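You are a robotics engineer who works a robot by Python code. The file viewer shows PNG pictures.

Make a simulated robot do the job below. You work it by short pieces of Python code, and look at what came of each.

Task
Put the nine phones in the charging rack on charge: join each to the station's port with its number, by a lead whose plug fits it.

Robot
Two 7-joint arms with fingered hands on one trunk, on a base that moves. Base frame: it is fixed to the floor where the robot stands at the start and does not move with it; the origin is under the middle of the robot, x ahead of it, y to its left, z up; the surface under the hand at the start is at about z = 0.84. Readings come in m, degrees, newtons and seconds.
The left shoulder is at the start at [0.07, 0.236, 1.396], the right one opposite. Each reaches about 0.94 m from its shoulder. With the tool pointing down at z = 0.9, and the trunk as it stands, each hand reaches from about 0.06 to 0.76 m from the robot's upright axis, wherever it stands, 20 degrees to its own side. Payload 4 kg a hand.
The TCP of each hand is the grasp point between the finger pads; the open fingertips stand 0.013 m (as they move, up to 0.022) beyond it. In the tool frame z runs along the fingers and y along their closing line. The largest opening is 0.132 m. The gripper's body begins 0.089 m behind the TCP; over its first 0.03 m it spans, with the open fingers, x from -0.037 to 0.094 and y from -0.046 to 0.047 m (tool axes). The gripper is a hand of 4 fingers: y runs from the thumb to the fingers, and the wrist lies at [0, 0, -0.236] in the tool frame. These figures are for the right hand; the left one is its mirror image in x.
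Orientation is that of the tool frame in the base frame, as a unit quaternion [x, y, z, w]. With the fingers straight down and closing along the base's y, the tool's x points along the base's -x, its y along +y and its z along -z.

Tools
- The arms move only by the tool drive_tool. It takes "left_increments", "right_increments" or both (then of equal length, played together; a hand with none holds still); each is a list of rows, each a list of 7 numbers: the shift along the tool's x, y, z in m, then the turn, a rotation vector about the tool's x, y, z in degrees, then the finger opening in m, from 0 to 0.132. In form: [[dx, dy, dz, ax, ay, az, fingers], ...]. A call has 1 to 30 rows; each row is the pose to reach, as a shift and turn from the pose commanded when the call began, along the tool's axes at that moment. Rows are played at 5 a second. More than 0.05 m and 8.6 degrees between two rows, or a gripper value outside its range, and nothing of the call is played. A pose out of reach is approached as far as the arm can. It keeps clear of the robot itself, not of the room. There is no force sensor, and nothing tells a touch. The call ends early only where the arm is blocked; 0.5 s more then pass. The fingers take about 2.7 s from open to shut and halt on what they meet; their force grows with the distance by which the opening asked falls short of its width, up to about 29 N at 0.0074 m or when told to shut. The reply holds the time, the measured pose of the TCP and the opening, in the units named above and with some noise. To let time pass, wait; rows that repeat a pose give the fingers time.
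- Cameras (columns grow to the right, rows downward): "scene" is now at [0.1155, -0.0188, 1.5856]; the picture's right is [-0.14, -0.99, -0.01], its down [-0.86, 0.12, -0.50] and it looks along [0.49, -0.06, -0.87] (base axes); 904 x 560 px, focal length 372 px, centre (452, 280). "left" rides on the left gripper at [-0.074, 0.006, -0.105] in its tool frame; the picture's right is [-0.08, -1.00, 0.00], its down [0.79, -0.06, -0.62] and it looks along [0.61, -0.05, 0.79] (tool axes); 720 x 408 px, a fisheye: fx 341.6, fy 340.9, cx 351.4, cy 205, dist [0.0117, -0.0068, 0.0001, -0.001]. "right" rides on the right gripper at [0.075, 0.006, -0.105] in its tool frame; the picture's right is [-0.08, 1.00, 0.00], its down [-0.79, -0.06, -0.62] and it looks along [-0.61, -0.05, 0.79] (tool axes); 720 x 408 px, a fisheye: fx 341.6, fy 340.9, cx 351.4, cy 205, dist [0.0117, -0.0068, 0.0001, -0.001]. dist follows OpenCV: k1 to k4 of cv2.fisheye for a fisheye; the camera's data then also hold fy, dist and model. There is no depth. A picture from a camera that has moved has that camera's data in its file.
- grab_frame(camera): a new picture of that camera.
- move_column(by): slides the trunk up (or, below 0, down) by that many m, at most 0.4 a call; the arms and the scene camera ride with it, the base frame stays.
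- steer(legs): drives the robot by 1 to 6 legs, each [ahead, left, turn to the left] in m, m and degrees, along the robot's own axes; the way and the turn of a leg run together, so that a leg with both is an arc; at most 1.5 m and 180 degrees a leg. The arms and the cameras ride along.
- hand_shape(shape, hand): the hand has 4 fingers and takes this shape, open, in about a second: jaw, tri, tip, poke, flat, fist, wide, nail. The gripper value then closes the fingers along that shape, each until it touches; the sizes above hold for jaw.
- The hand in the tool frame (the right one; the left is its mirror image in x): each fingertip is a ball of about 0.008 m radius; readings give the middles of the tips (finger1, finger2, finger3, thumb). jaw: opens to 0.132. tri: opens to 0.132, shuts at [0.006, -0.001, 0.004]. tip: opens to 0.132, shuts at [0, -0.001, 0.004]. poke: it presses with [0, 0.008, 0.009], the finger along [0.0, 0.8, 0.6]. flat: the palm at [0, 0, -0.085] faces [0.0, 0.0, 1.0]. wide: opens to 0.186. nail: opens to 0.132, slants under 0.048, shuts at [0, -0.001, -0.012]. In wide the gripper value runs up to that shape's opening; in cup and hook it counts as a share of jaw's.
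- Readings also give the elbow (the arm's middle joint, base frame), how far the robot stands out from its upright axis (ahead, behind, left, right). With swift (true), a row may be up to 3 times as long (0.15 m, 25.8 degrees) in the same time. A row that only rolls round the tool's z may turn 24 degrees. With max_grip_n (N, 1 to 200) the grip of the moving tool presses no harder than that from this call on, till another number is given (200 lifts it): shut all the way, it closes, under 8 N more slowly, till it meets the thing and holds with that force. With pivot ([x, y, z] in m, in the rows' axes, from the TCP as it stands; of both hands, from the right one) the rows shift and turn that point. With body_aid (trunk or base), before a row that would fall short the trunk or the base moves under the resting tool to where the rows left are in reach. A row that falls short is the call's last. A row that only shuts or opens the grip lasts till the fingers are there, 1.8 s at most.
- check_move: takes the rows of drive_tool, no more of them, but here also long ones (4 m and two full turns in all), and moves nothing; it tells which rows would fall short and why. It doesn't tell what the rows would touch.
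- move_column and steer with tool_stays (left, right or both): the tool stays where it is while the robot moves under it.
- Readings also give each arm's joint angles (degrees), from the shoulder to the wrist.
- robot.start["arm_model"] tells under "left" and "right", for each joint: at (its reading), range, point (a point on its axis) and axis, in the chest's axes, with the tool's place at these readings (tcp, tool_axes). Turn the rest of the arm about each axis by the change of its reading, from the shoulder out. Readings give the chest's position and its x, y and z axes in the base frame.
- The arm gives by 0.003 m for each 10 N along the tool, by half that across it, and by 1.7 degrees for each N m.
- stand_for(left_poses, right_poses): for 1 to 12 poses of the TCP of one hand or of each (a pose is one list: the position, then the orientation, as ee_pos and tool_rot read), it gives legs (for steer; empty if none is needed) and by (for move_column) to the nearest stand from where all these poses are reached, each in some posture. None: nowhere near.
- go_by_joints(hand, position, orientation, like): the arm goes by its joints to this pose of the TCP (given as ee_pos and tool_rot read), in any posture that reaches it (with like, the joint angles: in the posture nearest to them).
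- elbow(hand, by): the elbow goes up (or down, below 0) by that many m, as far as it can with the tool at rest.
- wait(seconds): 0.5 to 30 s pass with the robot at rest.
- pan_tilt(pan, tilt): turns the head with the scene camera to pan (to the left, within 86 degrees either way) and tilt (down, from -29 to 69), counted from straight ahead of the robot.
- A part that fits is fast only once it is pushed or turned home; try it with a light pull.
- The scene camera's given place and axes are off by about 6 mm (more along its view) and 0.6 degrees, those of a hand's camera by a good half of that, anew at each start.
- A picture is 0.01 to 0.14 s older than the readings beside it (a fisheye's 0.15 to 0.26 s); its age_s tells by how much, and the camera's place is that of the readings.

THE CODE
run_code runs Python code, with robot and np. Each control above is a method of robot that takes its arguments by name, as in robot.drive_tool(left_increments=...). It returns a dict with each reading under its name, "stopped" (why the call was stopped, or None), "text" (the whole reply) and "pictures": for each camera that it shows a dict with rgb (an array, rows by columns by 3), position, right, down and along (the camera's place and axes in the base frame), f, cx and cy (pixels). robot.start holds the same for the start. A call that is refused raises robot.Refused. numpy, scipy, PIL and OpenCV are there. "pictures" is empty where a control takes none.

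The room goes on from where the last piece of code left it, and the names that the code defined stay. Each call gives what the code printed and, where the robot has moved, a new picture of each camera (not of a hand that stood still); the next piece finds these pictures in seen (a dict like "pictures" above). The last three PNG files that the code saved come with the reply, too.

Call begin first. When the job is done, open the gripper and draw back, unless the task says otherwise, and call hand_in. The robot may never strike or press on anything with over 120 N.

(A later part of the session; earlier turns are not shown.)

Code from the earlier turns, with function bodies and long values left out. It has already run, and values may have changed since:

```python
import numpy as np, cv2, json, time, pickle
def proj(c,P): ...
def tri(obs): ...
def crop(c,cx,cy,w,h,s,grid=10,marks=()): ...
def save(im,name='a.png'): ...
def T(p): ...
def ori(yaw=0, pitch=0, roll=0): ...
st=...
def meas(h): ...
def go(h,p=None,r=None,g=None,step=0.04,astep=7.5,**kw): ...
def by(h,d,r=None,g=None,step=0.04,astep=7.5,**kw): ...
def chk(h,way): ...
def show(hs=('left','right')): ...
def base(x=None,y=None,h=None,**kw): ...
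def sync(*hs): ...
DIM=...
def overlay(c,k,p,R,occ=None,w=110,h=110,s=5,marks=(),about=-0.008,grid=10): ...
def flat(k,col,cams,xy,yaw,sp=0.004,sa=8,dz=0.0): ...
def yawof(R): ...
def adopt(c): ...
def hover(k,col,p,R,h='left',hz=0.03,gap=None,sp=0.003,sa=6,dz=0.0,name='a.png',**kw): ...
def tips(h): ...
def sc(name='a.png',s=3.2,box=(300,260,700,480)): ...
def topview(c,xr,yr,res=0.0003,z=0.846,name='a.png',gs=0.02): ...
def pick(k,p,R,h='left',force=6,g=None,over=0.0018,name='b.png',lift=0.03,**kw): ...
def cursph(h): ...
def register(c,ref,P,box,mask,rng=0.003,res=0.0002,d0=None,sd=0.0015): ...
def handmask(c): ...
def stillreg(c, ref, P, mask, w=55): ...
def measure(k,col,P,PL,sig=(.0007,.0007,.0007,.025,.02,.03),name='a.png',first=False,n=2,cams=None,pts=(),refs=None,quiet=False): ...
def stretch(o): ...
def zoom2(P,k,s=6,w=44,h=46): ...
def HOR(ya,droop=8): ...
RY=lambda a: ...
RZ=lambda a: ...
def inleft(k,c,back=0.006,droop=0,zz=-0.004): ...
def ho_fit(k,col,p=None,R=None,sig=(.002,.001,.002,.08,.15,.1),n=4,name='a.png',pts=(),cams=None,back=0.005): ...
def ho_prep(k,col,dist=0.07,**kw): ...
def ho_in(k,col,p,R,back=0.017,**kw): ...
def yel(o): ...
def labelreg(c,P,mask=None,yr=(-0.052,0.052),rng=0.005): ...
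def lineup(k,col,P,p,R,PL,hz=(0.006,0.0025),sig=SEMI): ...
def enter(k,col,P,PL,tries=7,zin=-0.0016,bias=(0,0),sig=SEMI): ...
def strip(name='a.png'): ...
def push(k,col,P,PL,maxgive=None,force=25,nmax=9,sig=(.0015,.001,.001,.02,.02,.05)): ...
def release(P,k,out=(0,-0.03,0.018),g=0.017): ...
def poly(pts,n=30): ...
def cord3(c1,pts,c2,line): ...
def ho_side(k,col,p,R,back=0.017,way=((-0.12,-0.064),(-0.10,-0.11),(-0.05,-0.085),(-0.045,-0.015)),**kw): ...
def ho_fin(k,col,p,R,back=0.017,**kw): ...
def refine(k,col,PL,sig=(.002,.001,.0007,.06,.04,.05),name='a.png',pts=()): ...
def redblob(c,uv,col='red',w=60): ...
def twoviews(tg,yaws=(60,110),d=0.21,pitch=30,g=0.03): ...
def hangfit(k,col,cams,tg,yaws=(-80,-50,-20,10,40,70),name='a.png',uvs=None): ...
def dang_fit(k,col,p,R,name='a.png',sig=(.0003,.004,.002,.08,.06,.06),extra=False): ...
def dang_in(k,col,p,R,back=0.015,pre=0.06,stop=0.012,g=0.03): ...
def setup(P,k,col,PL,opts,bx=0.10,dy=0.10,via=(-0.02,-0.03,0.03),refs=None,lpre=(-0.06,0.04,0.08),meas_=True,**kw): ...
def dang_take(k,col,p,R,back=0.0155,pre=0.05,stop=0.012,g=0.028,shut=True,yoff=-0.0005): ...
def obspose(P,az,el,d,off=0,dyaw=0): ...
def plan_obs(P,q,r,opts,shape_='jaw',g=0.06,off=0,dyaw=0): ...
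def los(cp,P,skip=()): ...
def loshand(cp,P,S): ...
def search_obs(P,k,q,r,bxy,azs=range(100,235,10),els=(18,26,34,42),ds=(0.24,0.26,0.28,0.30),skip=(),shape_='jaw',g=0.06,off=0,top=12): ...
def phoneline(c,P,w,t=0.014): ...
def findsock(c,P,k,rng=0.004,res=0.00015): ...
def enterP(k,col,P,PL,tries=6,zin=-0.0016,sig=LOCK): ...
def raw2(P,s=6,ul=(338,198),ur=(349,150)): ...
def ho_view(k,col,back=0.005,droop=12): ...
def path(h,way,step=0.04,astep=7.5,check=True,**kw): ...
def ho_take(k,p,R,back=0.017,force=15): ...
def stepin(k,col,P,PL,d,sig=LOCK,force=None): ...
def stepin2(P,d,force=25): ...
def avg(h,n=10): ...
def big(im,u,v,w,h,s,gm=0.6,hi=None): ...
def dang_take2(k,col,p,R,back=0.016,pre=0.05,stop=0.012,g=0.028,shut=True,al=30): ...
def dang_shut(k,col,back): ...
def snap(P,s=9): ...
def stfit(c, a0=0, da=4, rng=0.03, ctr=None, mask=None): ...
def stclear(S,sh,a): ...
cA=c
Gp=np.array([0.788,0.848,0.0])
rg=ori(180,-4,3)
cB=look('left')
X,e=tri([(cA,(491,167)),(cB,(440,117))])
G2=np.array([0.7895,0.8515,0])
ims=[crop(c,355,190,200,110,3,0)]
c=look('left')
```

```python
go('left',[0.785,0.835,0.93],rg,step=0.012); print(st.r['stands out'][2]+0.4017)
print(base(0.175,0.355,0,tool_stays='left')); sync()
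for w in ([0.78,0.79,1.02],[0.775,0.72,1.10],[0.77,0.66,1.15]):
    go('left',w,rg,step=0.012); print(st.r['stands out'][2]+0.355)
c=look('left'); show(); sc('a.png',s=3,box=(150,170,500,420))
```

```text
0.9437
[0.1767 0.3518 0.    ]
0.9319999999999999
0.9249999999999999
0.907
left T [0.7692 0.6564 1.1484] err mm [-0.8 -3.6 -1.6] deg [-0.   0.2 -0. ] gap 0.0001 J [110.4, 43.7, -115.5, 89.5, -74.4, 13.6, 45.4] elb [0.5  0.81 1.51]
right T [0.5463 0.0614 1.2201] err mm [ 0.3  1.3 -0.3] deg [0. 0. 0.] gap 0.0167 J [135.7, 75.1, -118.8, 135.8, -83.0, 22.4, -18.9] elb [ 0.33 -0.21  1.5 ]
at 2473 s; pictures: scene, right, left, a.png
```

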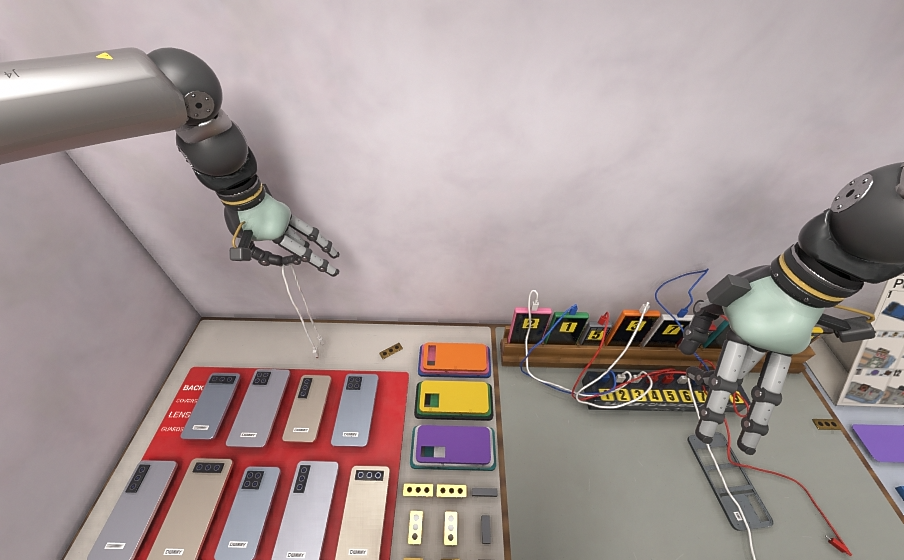

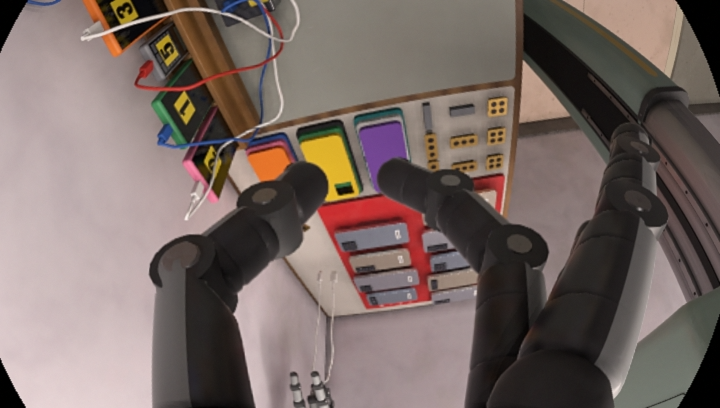

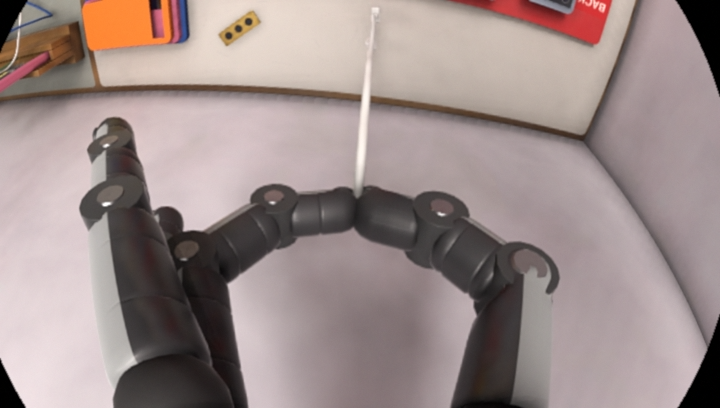

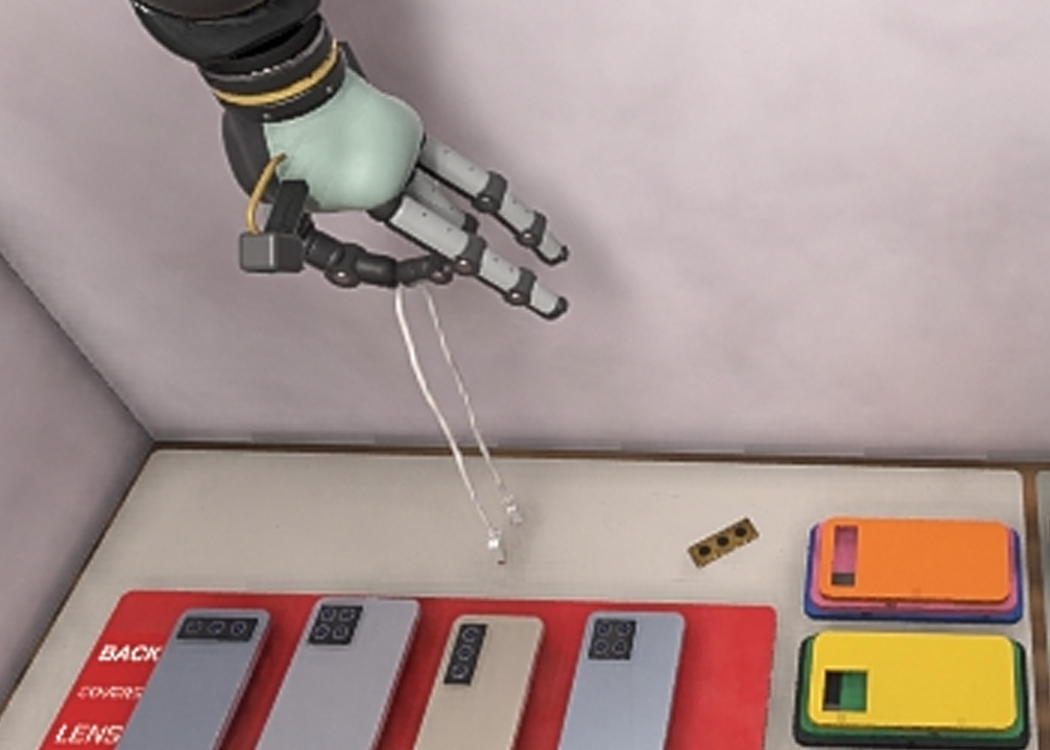

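```python
go('left',[0.74,0.62,1.27],rg,step=0.015)
print(base(-0.04,0.33,0)); sync()
print(base(-0.06,-0.10,0)); sync(); show(); c=look('left')
```

```text
[-0.0401  0.3317 -0.1   ]
[-0.0632 -0.0995 -0.1   ]
left T [0.5042 0.1657 1.2681] err mm [0. 0. 0.] deg [0. 0. 0.] gap 0.0001 J [130.1, 40.6, -122.4, 96.9, -76.8, 27.1, 52.7] elb [0.23 0.34 1.59]
right T [ 0.3113 -0.3924  1.219 ] err mm [0. 0. 0.] deg [0. 0. 0.] gap 0.0167 J [135.8, 73.1, -118.1, 136.6, -82.2, 23.0, -16.2] elb [ 0.11 -0.66  1.5 ]
at 2483 s; pictures: scene, right, left
```

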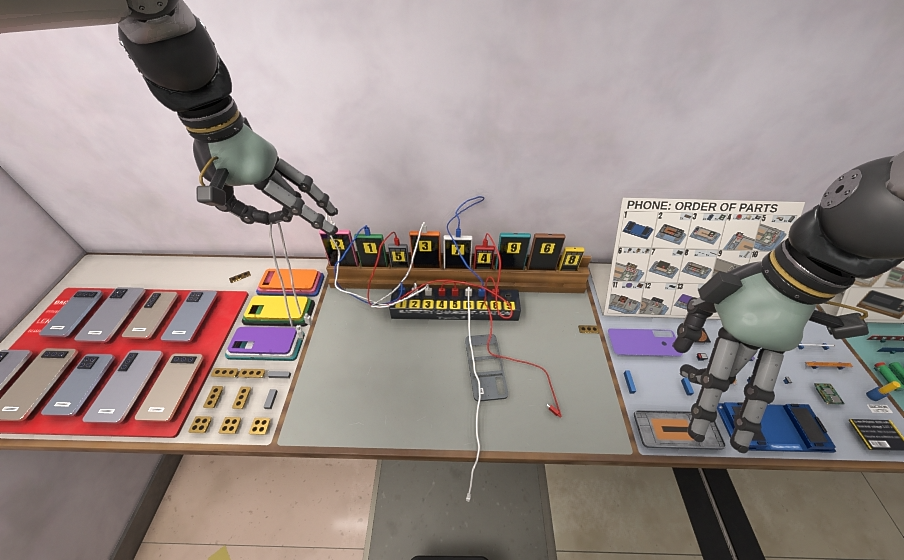

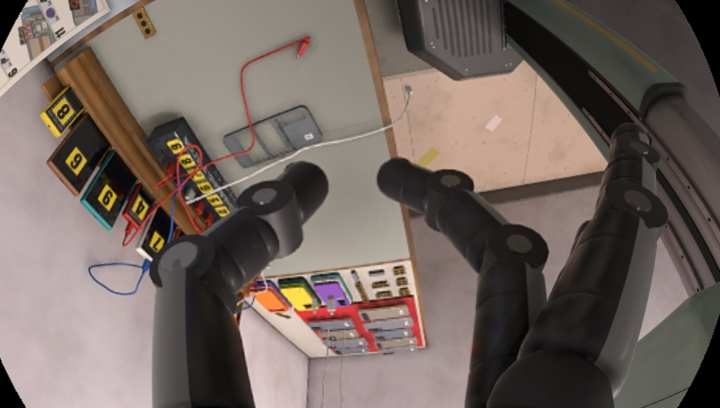

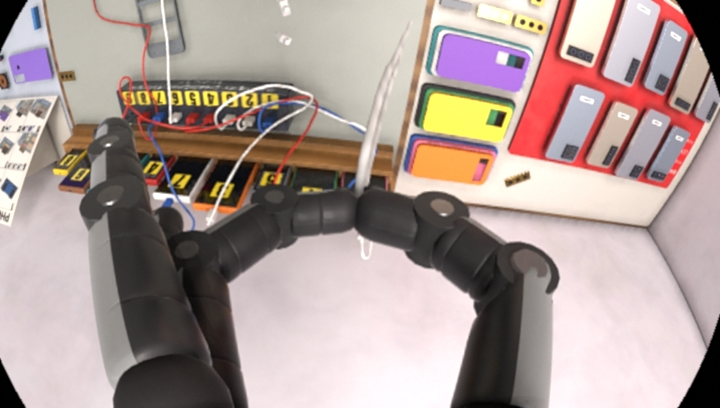

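```python
rg=ori(160,0,3)
go('left',[0.485,0.15,1.19],rg,step=0.01); robot.wait(seconds=4)
go('left',[0.485,0.15,1.13],rg,step=0.006); cS=sc('b.png',s=4,box=(240,250,480,450))
dv=np.array([-np.cos(np.radians(70)),-np.sin(np.radians(70)),0]); p0=np.array([0.485,0.15,0])
w=[(p0+dv*s+[0,0,z],rg,None) for s,z in ((0.02,1.115),(0.06,1.09),(0.12,1.045),(0.18,0.98),(0.225,0.91),(0.245,0.872))]
path('left',w,step=0.012); c=look('left'); show(); sc('a.png',s=4,box=(240,250,540,470))
```

```text
left T [ 0.4004 -0.0753  0.8736] err mm [-0.8  4.9  1.6] deg [-0.  -0.   0.4] gap 0.0001 J [81.4, 8.3, -124.1, 85.9, -51.6, -4.7, 58.4] elb [0.35 0.16 1.36]
right T [ 0.3122 -0.3907  1.219 ] err mm [0.8 1.7 0. ] deg [-0.1  0.1  0.2] gap 0.0167 J [135.6, 73.2, -118.2, 136.7, -82.0, 22.7, -16.2] elb [ 0.11 -0.65  1.51]
at 2504 s; pictures: scene, left, b.png, a.png
```

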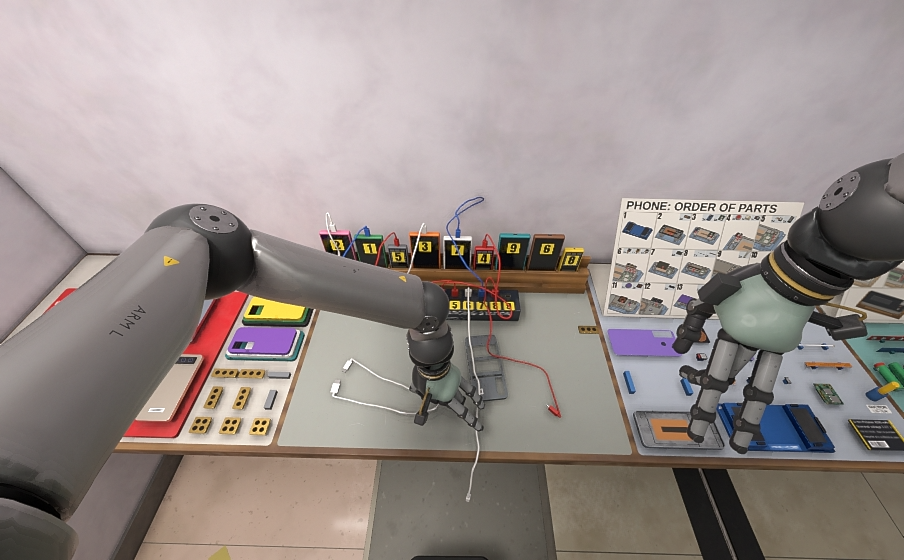

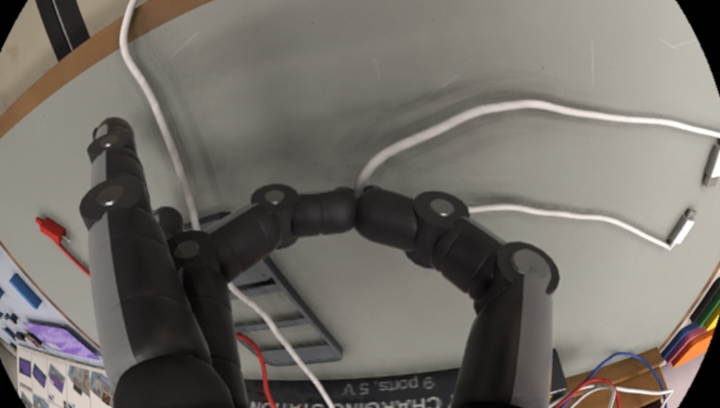

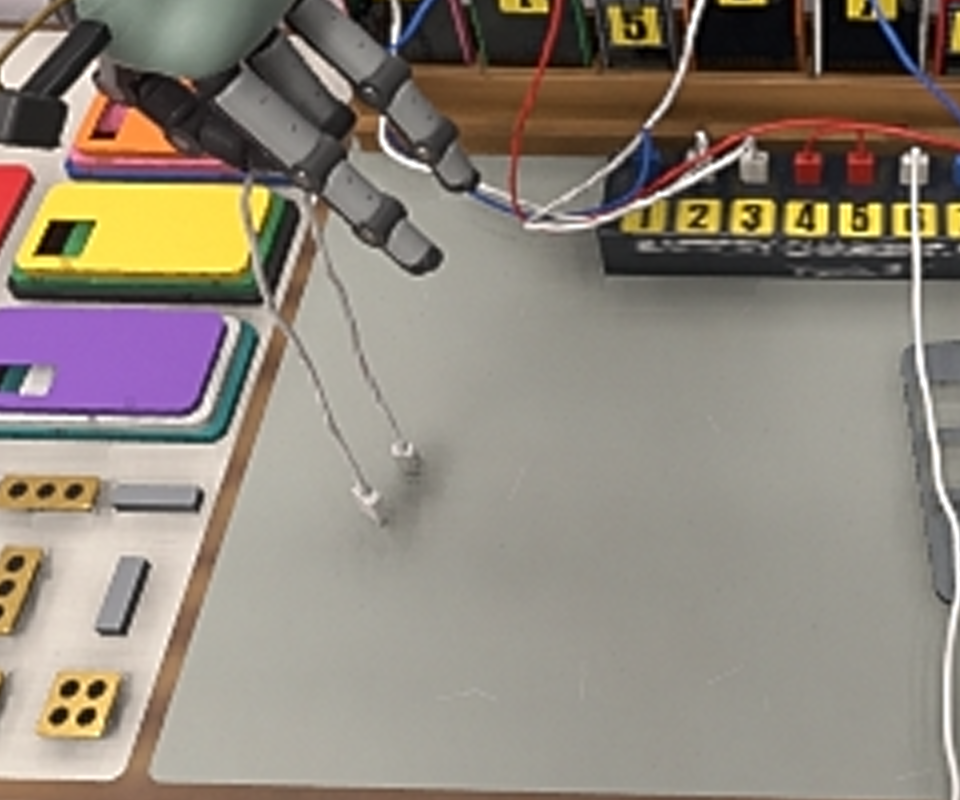

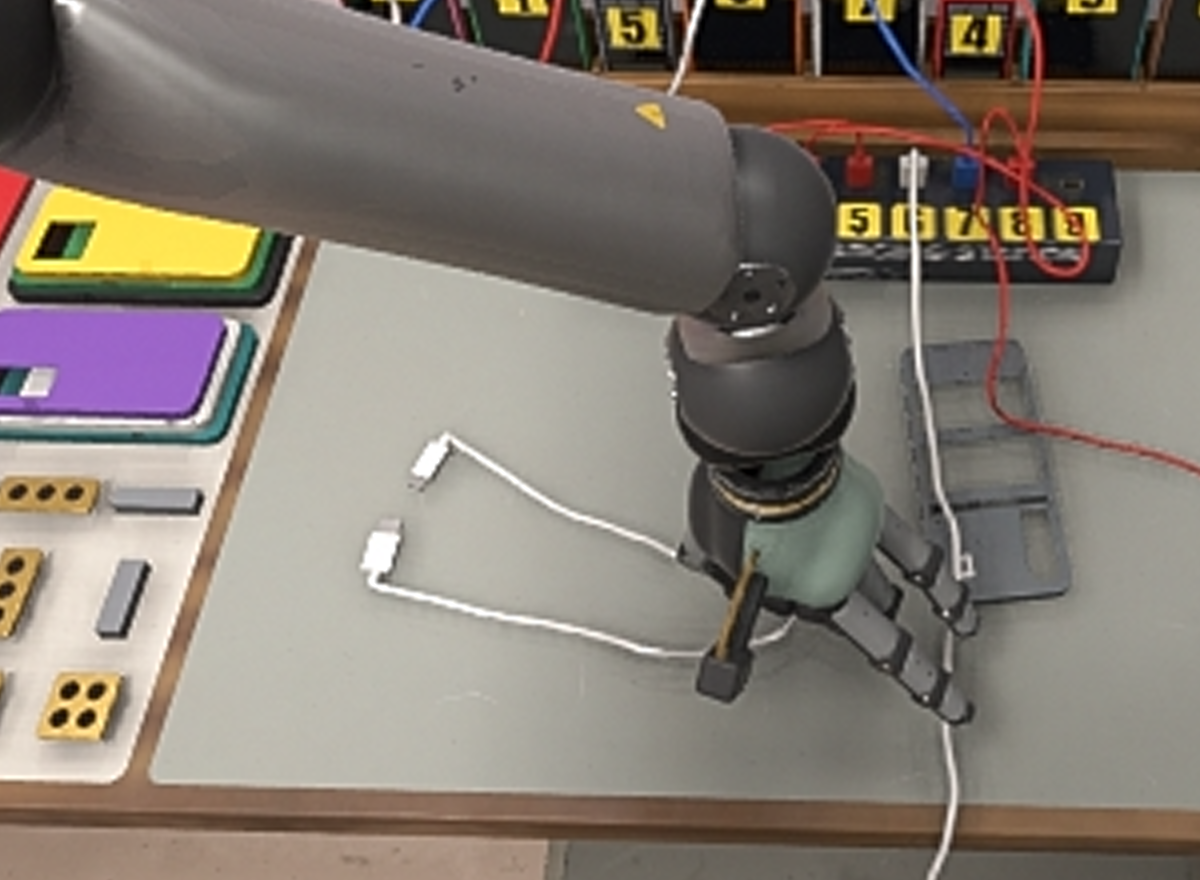

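```python
path('left',[([0.40,-0.10,0.89],rg,None),([0.40,-0.13,0.89],rg,None)],step=0.008)
path('left',[([0.40,-0.10,0.885],rg,None),([0.40,-0.085,0.868],rg,None)],step=0.008)
go('left',g=0.035); c=look('left'); by('left',[0,0,0.03],step=0.01); c2=look('left'); save(np.vstack([c['rgb'],c2['rgb']]),'b.png')
sc('a.png',s=4,box=(240,250,540,470))
```

```text
at 2511 s; pictures: scene, left, b.png, a.png
```

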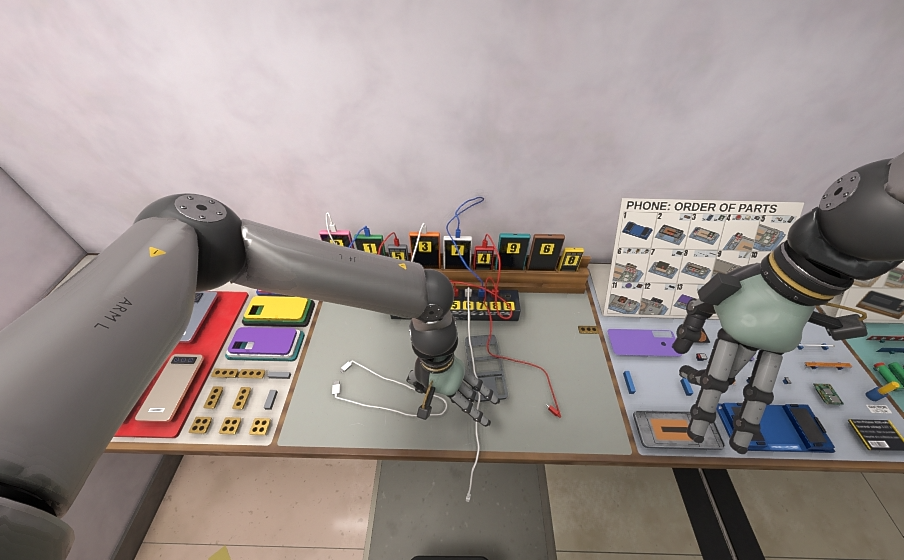

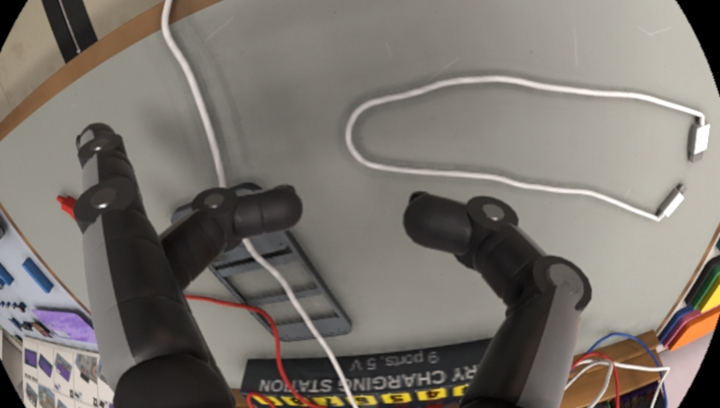

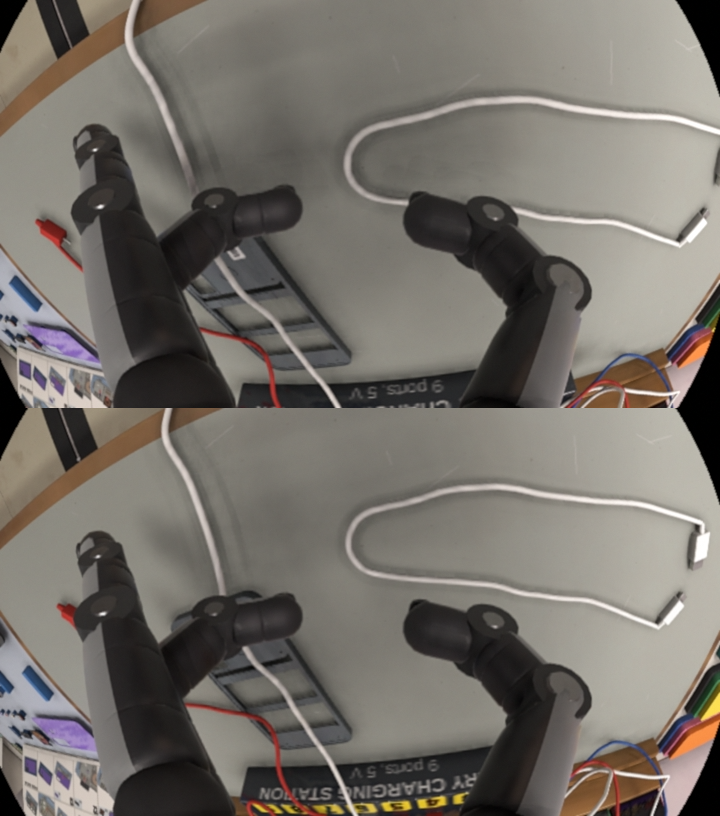

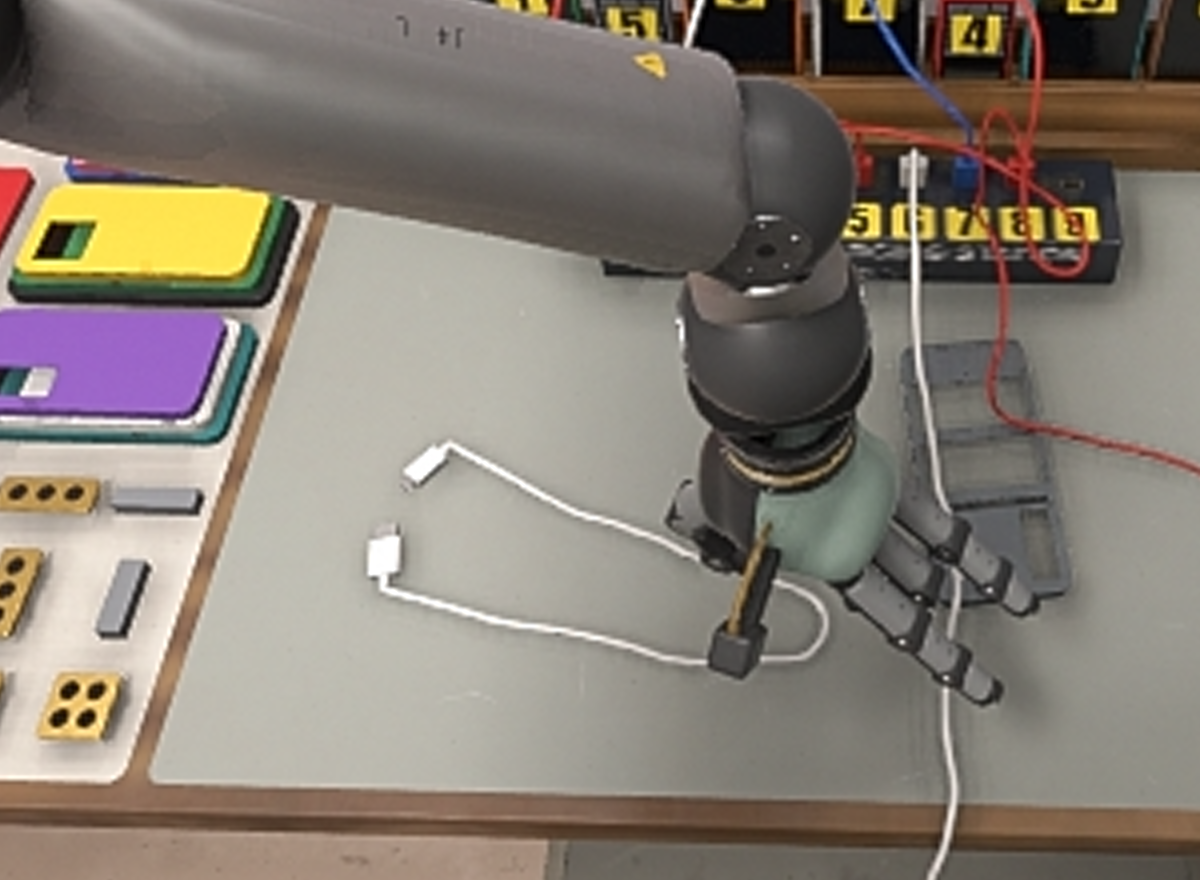

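```python
path('left',[([0.42,-0.02,0.97],ori(130,0,3),None),([0.45,0.10,0.97],ori(70,0,3),None)],step=0.03)
go('left',[0.47,0.15,0.92],ori(12,0,3),0.023,step=0.02); c=look('left'); show()
topview(c,(0.38,0.56),(0.08,0.34),res=0.0002,z=0.846,name='a.png',gs=0.01)
```

```text
left T [0.4698 0.1532 0.9221] err mm [-0.2  3.2  2.1] deg [0.2 0.2 0.2] gap 0.0235 J [89.8, 32.1, -127.0, 87.5, -55.8, 0.1, -112.0] elb [0.32 0.3  1.41]
right T [ 0.311  -0.3895  1.2192] err mm [-0.4  2.9  0.2] deg [-0.1  0.1  0.2] gap 0.0167 J [135.5, 73.2, -118.2, 136.7, -82.0, 22.6, -16.2] elb [ 0.11 -0.66  1.51]
at 2517 s; pictures: scene, left, a.png
```

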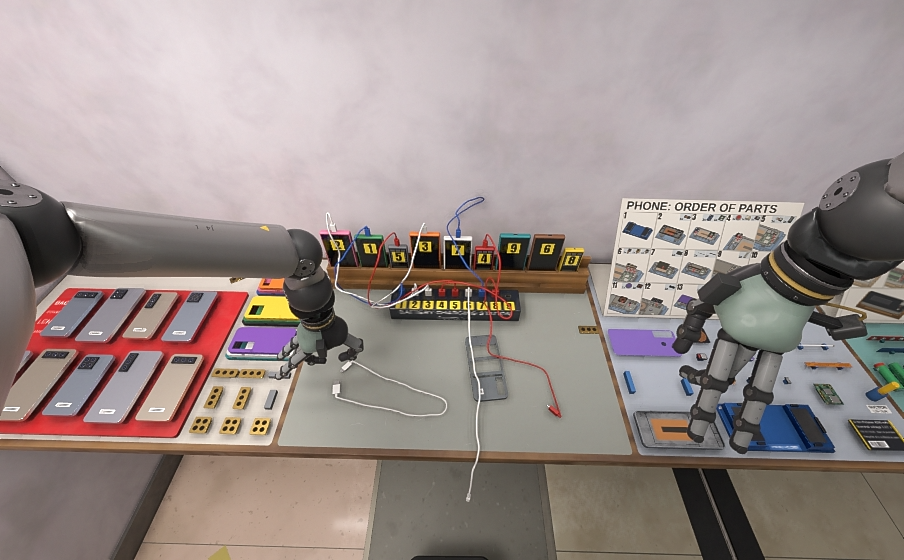

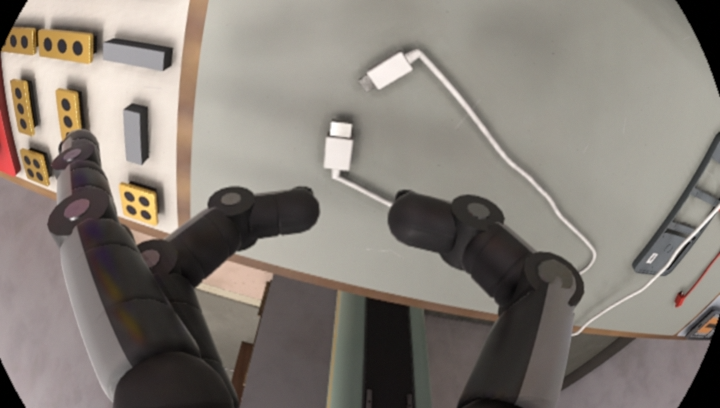

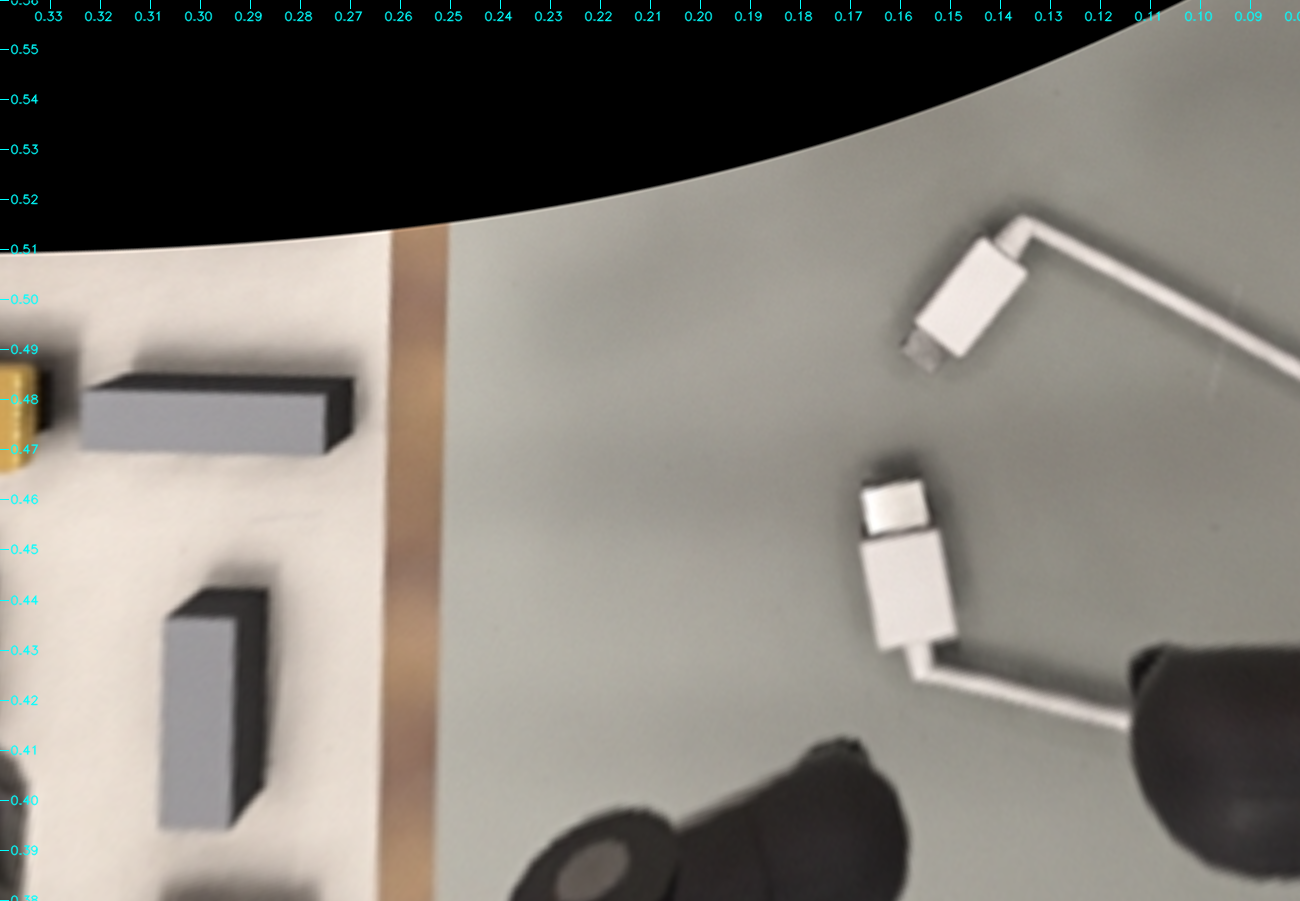

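```python
print(DIM)
for kk in ('C','M'):
    pp,RR,s=flat(kk,'white',[c],(0.5005,0.146),141,sp=0.002,sa=4); print(kk,pp,yawof(RR),s)
    if kk=='C': pC,RC=pp,RR; o1=overlay(c,kk,pp,RR,None,w=90,h=80,s=6)
    else: o2=overlay(c,kk,pp,RR,None,w=90,h=80,s=6)
save(np.hstack([o1,o2]),'b.png')
k,col='A','white'; p,R,s=flat(k,col,[c],(0.4425,0.158),9.5,sp=0.002,sa=4); print(p,yawof(R),s)
p,R=hover(k,col,p,R,roll=3,back=0.004,gap=0.023); show()
```

```text
{'A': {'L': 0.021, 'W': 0.015, 'H': 0.0076, 'l': 0.0097, 'w': 0.012, 'h': 0.0045}, 'C': {'L': 0.0212, 'W': 0.012, 'H': 0.007, 'l': 0.0065, 'w': 0.0083, 'h': 0.0025}, 'M': {'L': 0.0212, 'W': 0.012, 'H': 0.007, 'l': 0.006, 'w': 0.0069, 'h': 0.002}, 'P': {'L': 0.0212, 'W': 0.012, 'H': 0.007, 'l': 0.008, 'w': 0.002, 'h': 0.002}, 'A2': {'L': 0.021, 'W': 0.014, 'H': 0.0075, 'l': 0.0105, 'w': 0.012, 'h': 0.0045}, 'A0': {'L': 0.022, 'W': 0.016, 'H': 0.0076, 'l': 0.009, 'w': 0.012, 'h': 0.0045}}
C [0.4929 0.1529 0.8455] 141.48012174220946 1.286914404973854
M [0.4929 0.1531 0.8455] 141.0211552391866 1.2999694256093368
[0.4544 0.1604 0.8458] 9.993625844107006 1.5858970374592003
plug [0.4543 0.1596 0.8458] 9.7 score 1.44 moved [-0.1 -0.8  0. ]
left T [0.4504 0.1624 0.8723] err mm [0.1 1.7 0.3] deg [ 0.  -0.2 -0.1] gap 0.0235 J [81.6, 34.2, -123.3, 85.2, -53.9, -5.6, -118.3] elb [0.3  0.31 1.37]
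right T [ 0.311  -0.3895  1.2192] err mm [-0.4  2.9  0.2] deg [-0.1  0.1  0.2] gap 0.0167 J [135.6, 73.1, -118.2, 136.7, -82.0, 22.7, -16.2] elb [ 0.11 -0.66  1.51]
at 2518 s; pictures: scene, left, b.png, a.png
```

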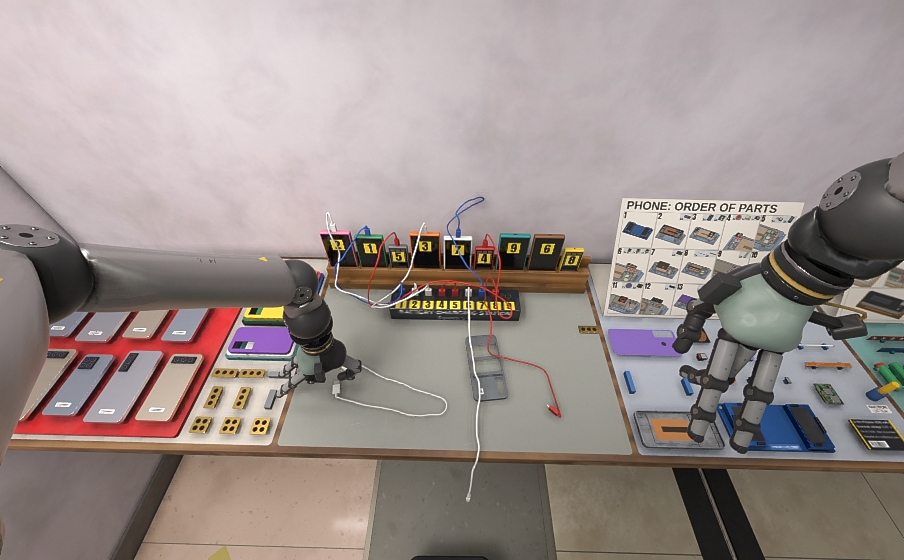

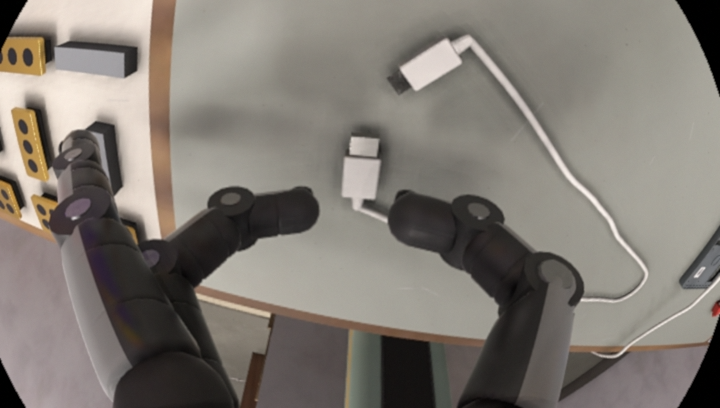

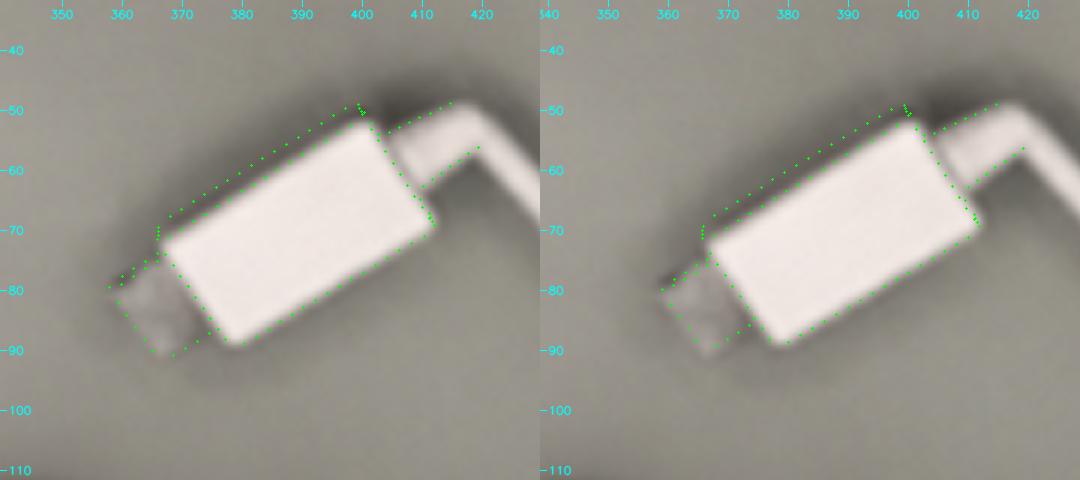

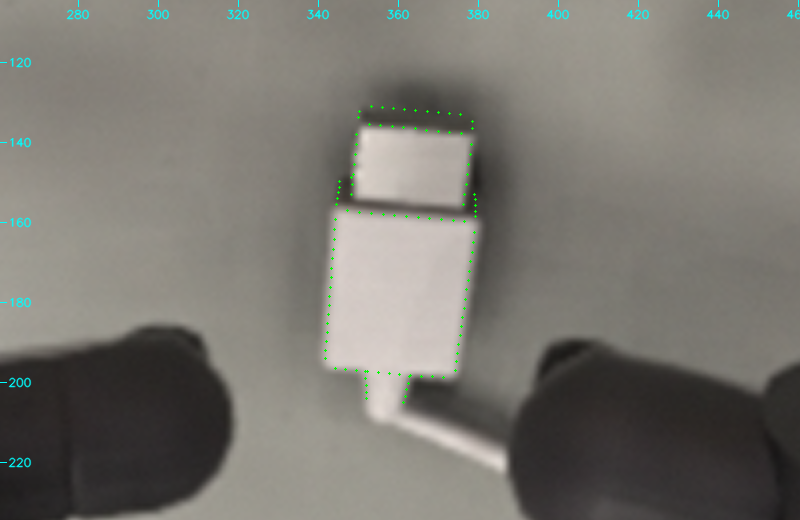

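```python
cc=avg('left',4)
def alongview(c,p,R,z,res=0.00005):
    I,J=np.mgrid[:500,:800]; Pw=p+R.apply(np.c_[(J.ravel()-550)*res,(250-I.ravel())*res,np.zeros(I.size)]); Pw[:,2]=z
    uv=proj(c,Pw).reshape(500,800,2).astype(np.float32); o=cv2.remap(c['rgb'],uv[...,0],uv[...,1],cv2.INTER_CUBIC).copy()
    for mm in range(-10,11): cv2.line(o,(780 if mm%5 else 760,250-int(mm*0.001/res)),(800,250-int(mm*0.001/res)),(0,255,255))
    return o
if not isinstance(cc,dict): cc=dict(st.c,rgb=cc.astype(np.uint8))
o=alongview(cc,pC,RC,0.8467); save(stretch(o),'a.png')
g=o[:,590:650].astype(float).mean((1,2)); print(np.round(g[120:380:8]))
```

```text
[129. 130. 129. 122. 103.  80.  69.  68.  69.  66.  63.  61.  60.  60.  59.  59.  61.  64.  66.  67.  68.  67.  66.  67.  72.  77.  86.  94.  97. 100. 103.
 106. 108.]
at 2518 s; pictures: a.png
```

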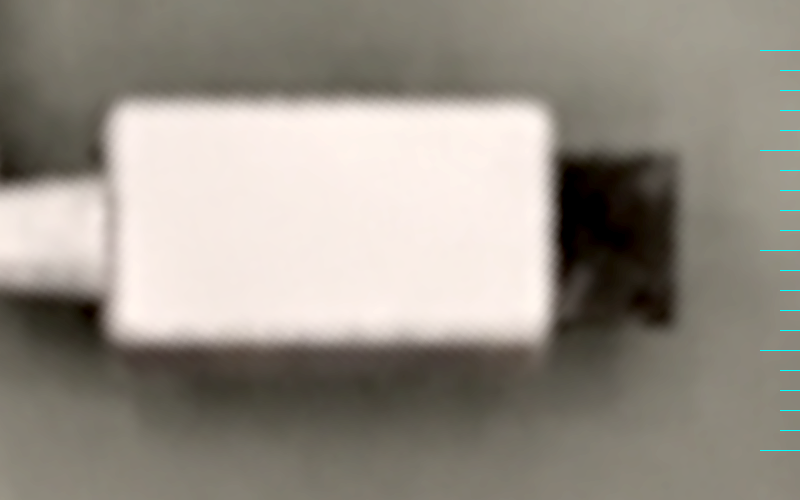

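```python
pick(k,p,R,roll=3,back=0.004); print(tips('left')); show()
```

```text
down [-1.  -0.2  1.5] [0.4491 0.1597 0.8397] (0.0235, [[-23, 103, -12], [0, 19, -11], [22, 103, -11], [0, -22, -12]])
shut (0.0111, [[-23, 92, -2], [0, 12, -12], [23, 89, -2], [0, -17, -13]])
lifted (0.0091, [[-22, 78, 4], [0, 12, -10], [22, 79, 5], [0, -16, -12]])
(0.0091, [[-22, 78, 4], [0, 12, -10], [22, 79, 5], [0, -16, -12]])
left T [0.4492 0.1603 0.8713] err mm [-1.   0.4  3.1] deg [-0.1 -0.1  0.2] gap 0.0091 J [81.2, 34.0, -122.9, 85.3, -54.2, -5.9, -118.1] elb [0.31 0.31 1.36]
right T [ 0.3111 -0.3895  1.2192] err mm [-0.3  2.9  0.2] deg [-0.1  0.1  0.2] gap 0.0167 J [135.6, 73.1, -118.2, 136.7, -82.0, 22.7, -16.2] elb [ 0.11 -0.66  1.51]
at 2525 s; pictures: scene, left, b.png
```

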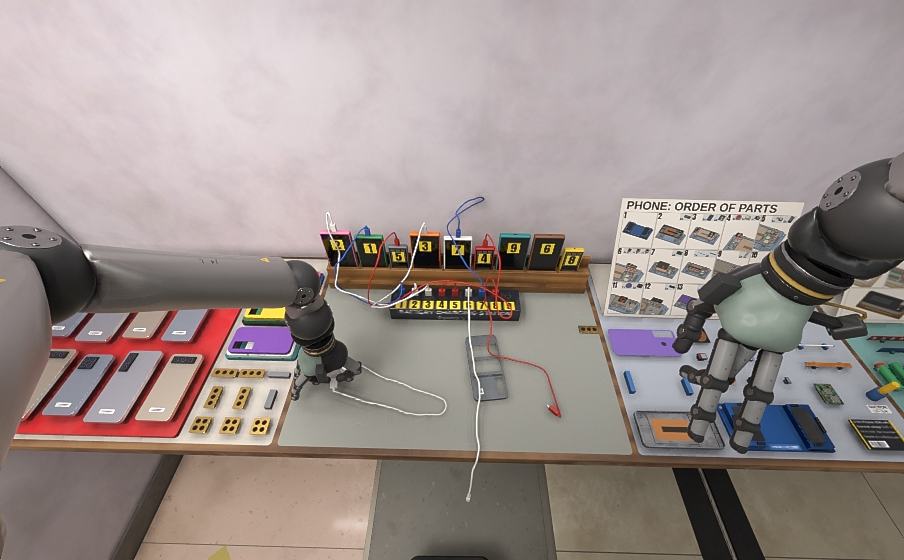

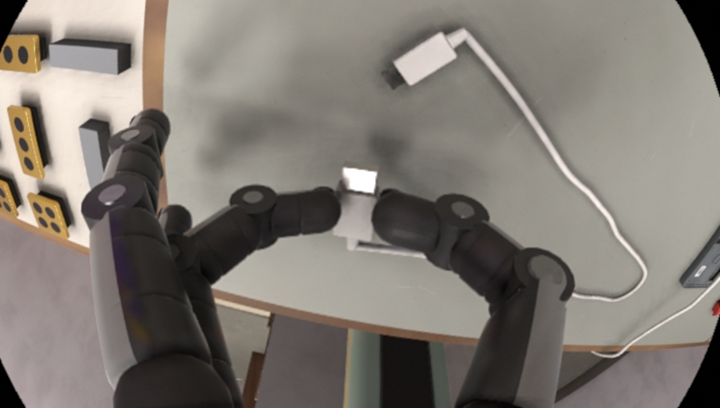

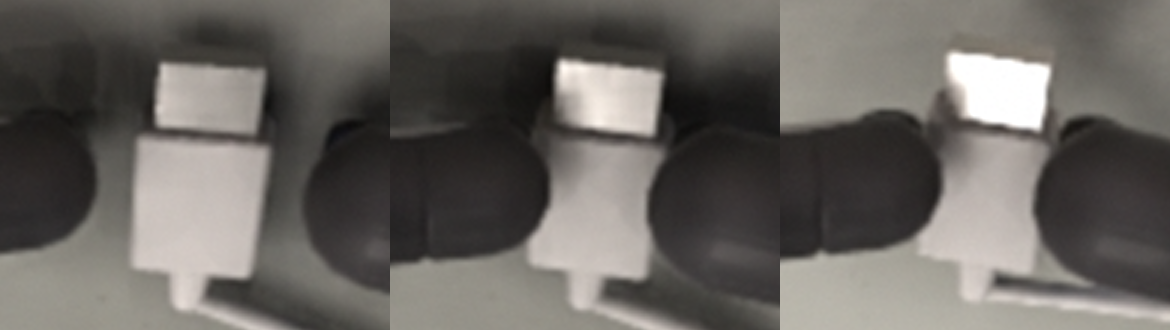

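```python
sync('left')
path('left',[([0.455,0.13,0.95],ori(18,0,2),None),([0.50,0.04,1.08],ori(38,0),None)],step=0.02,astep=6)
sync(); go('right',[0.38,-0.29,1.12],ori(85,35))
print(base(-0.02,-0.01,0,tool_stays='both')); sync()
c=look('left'); sc('b.png',s=3,box=(260,230,620,480)); print(tips('left'))
p,R=ho_view(k,col='none',back=0.005); show()
```

```text
[-0.018  -0.0074 -0.1   ]
(0.0091, [[-22, 77, 5], [0, 12, -11], [22, 79, 5], [0, -16, -12]])
plug [0.5044 0.0439 1.0811] [37.5  0.1 -9.6] sc 1.81 in left [-5.3 -2.  -2.9] right pinch in plug [-74.6 -79.3 -22.5]
left T [0.4995 0.042  1.0783] err mm [0.2 0.3 0. ] deg [0.  0.2 0.2] gap 0.0089 J [100.5, 15.1, -110.1, 94.4, -72.2, 8.9, -63.2] elb [0.39 0.29 1.48]
right T [ 0.4933 -0.0711  1.0721] err mm [ 2.1 -2.1  0.5] deg [-0.2  0.5 -0.1] gap 0.0355 J [54.4, 50.1, -114.6, 93.2, 45.3, 31.6, -118.0] elb [ 0.24 -0.49  1.27]
at 2540 s; pictures: scene, right, left, b.png, a.png
```

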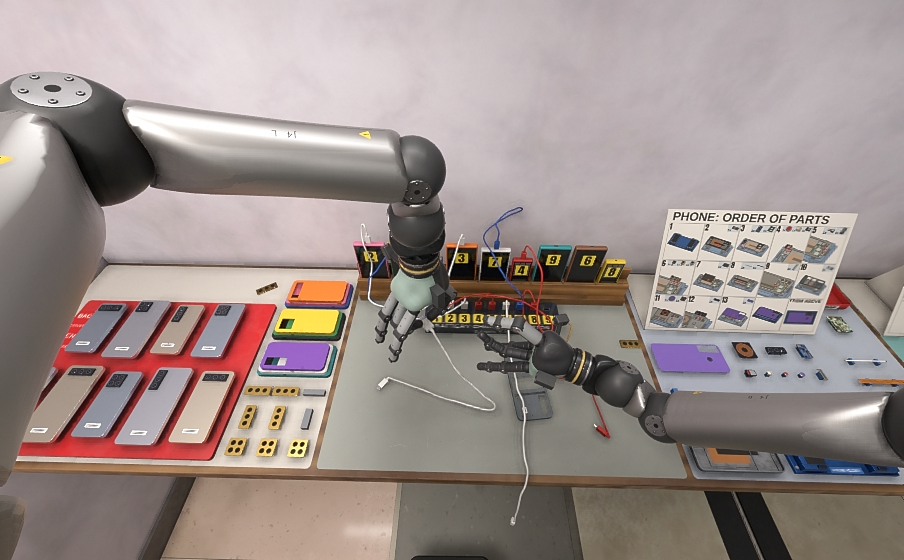

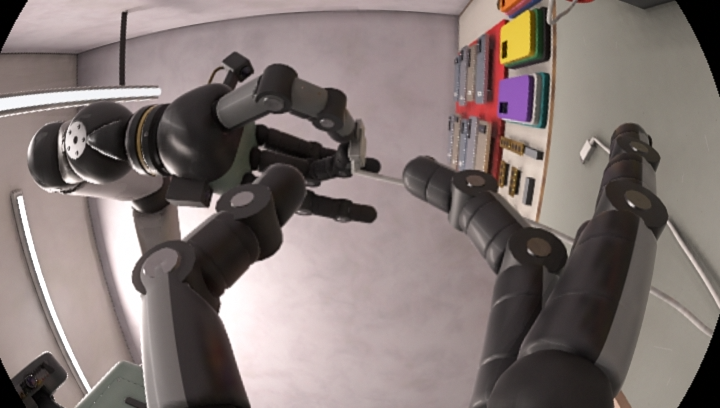

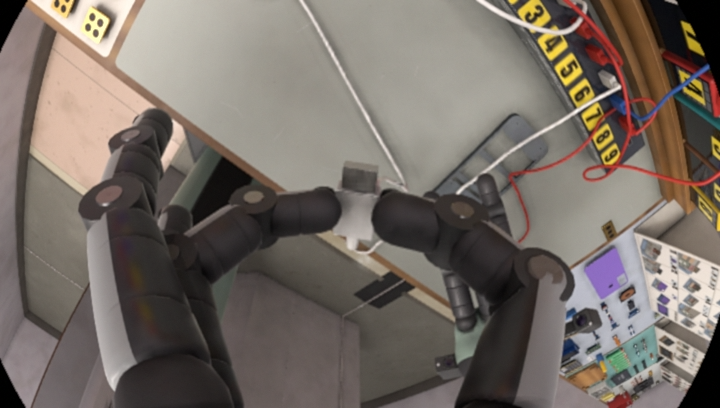

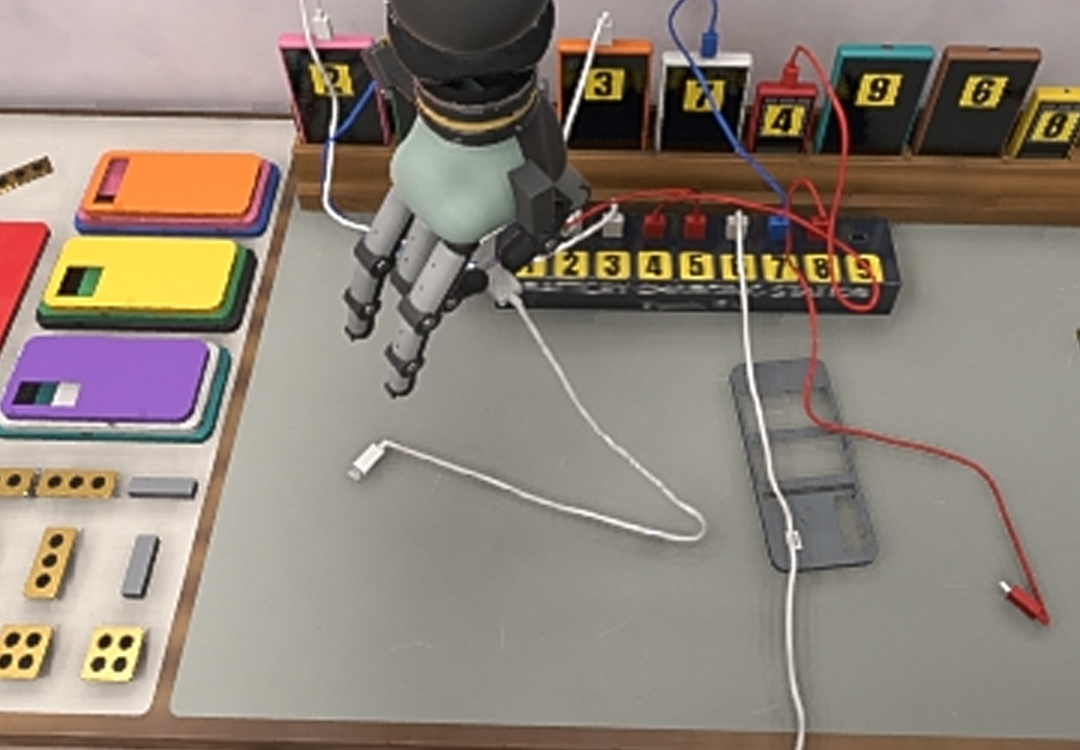

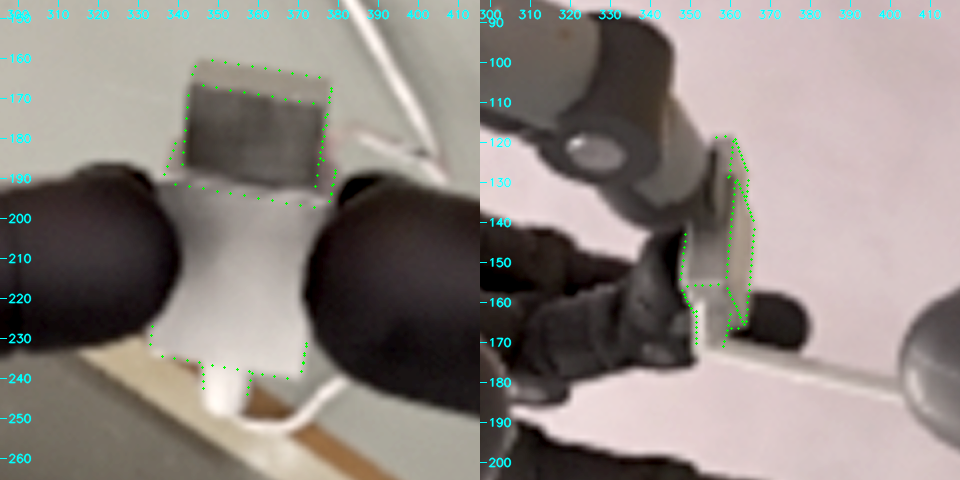

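```python
b=0.016; col='none'
p,R=ho_side(k,col,p,R,back=b,way=((-0.045,-0.075),(-0.028,-0.024))); show()
```

```text
plug [0.5042 0.0436 1.0802] [ 37.2   0.1 -10. ] sc 1.49 in left [-4.6 -2.1 -2.2] right pinch in plug [-27.1 -20.2  -0.4]
left T [0.5    0.0422 1.0778] err mm [ 0.8  0.6 -0.5] deg [-0.1  0.1  0.1] gap 0.0094 J [100.5, 15.1, -110.1, 94.4, -72.2, 8.9, -63.2] elb [0.39 0.29 1.48]
right T [0.4935 0.0072 1.0837] err mm [-1.3  3.2 -2.1] deg [-0.  -0.2  0. ] gap 0.029 J [65.4, 46.7, -118.8, 105.7, 31.5, 10.5, -128.1] elb [ 0.28 -0.47  1.3 ]
at 2542 s; pictures: scene, right, a.png
```

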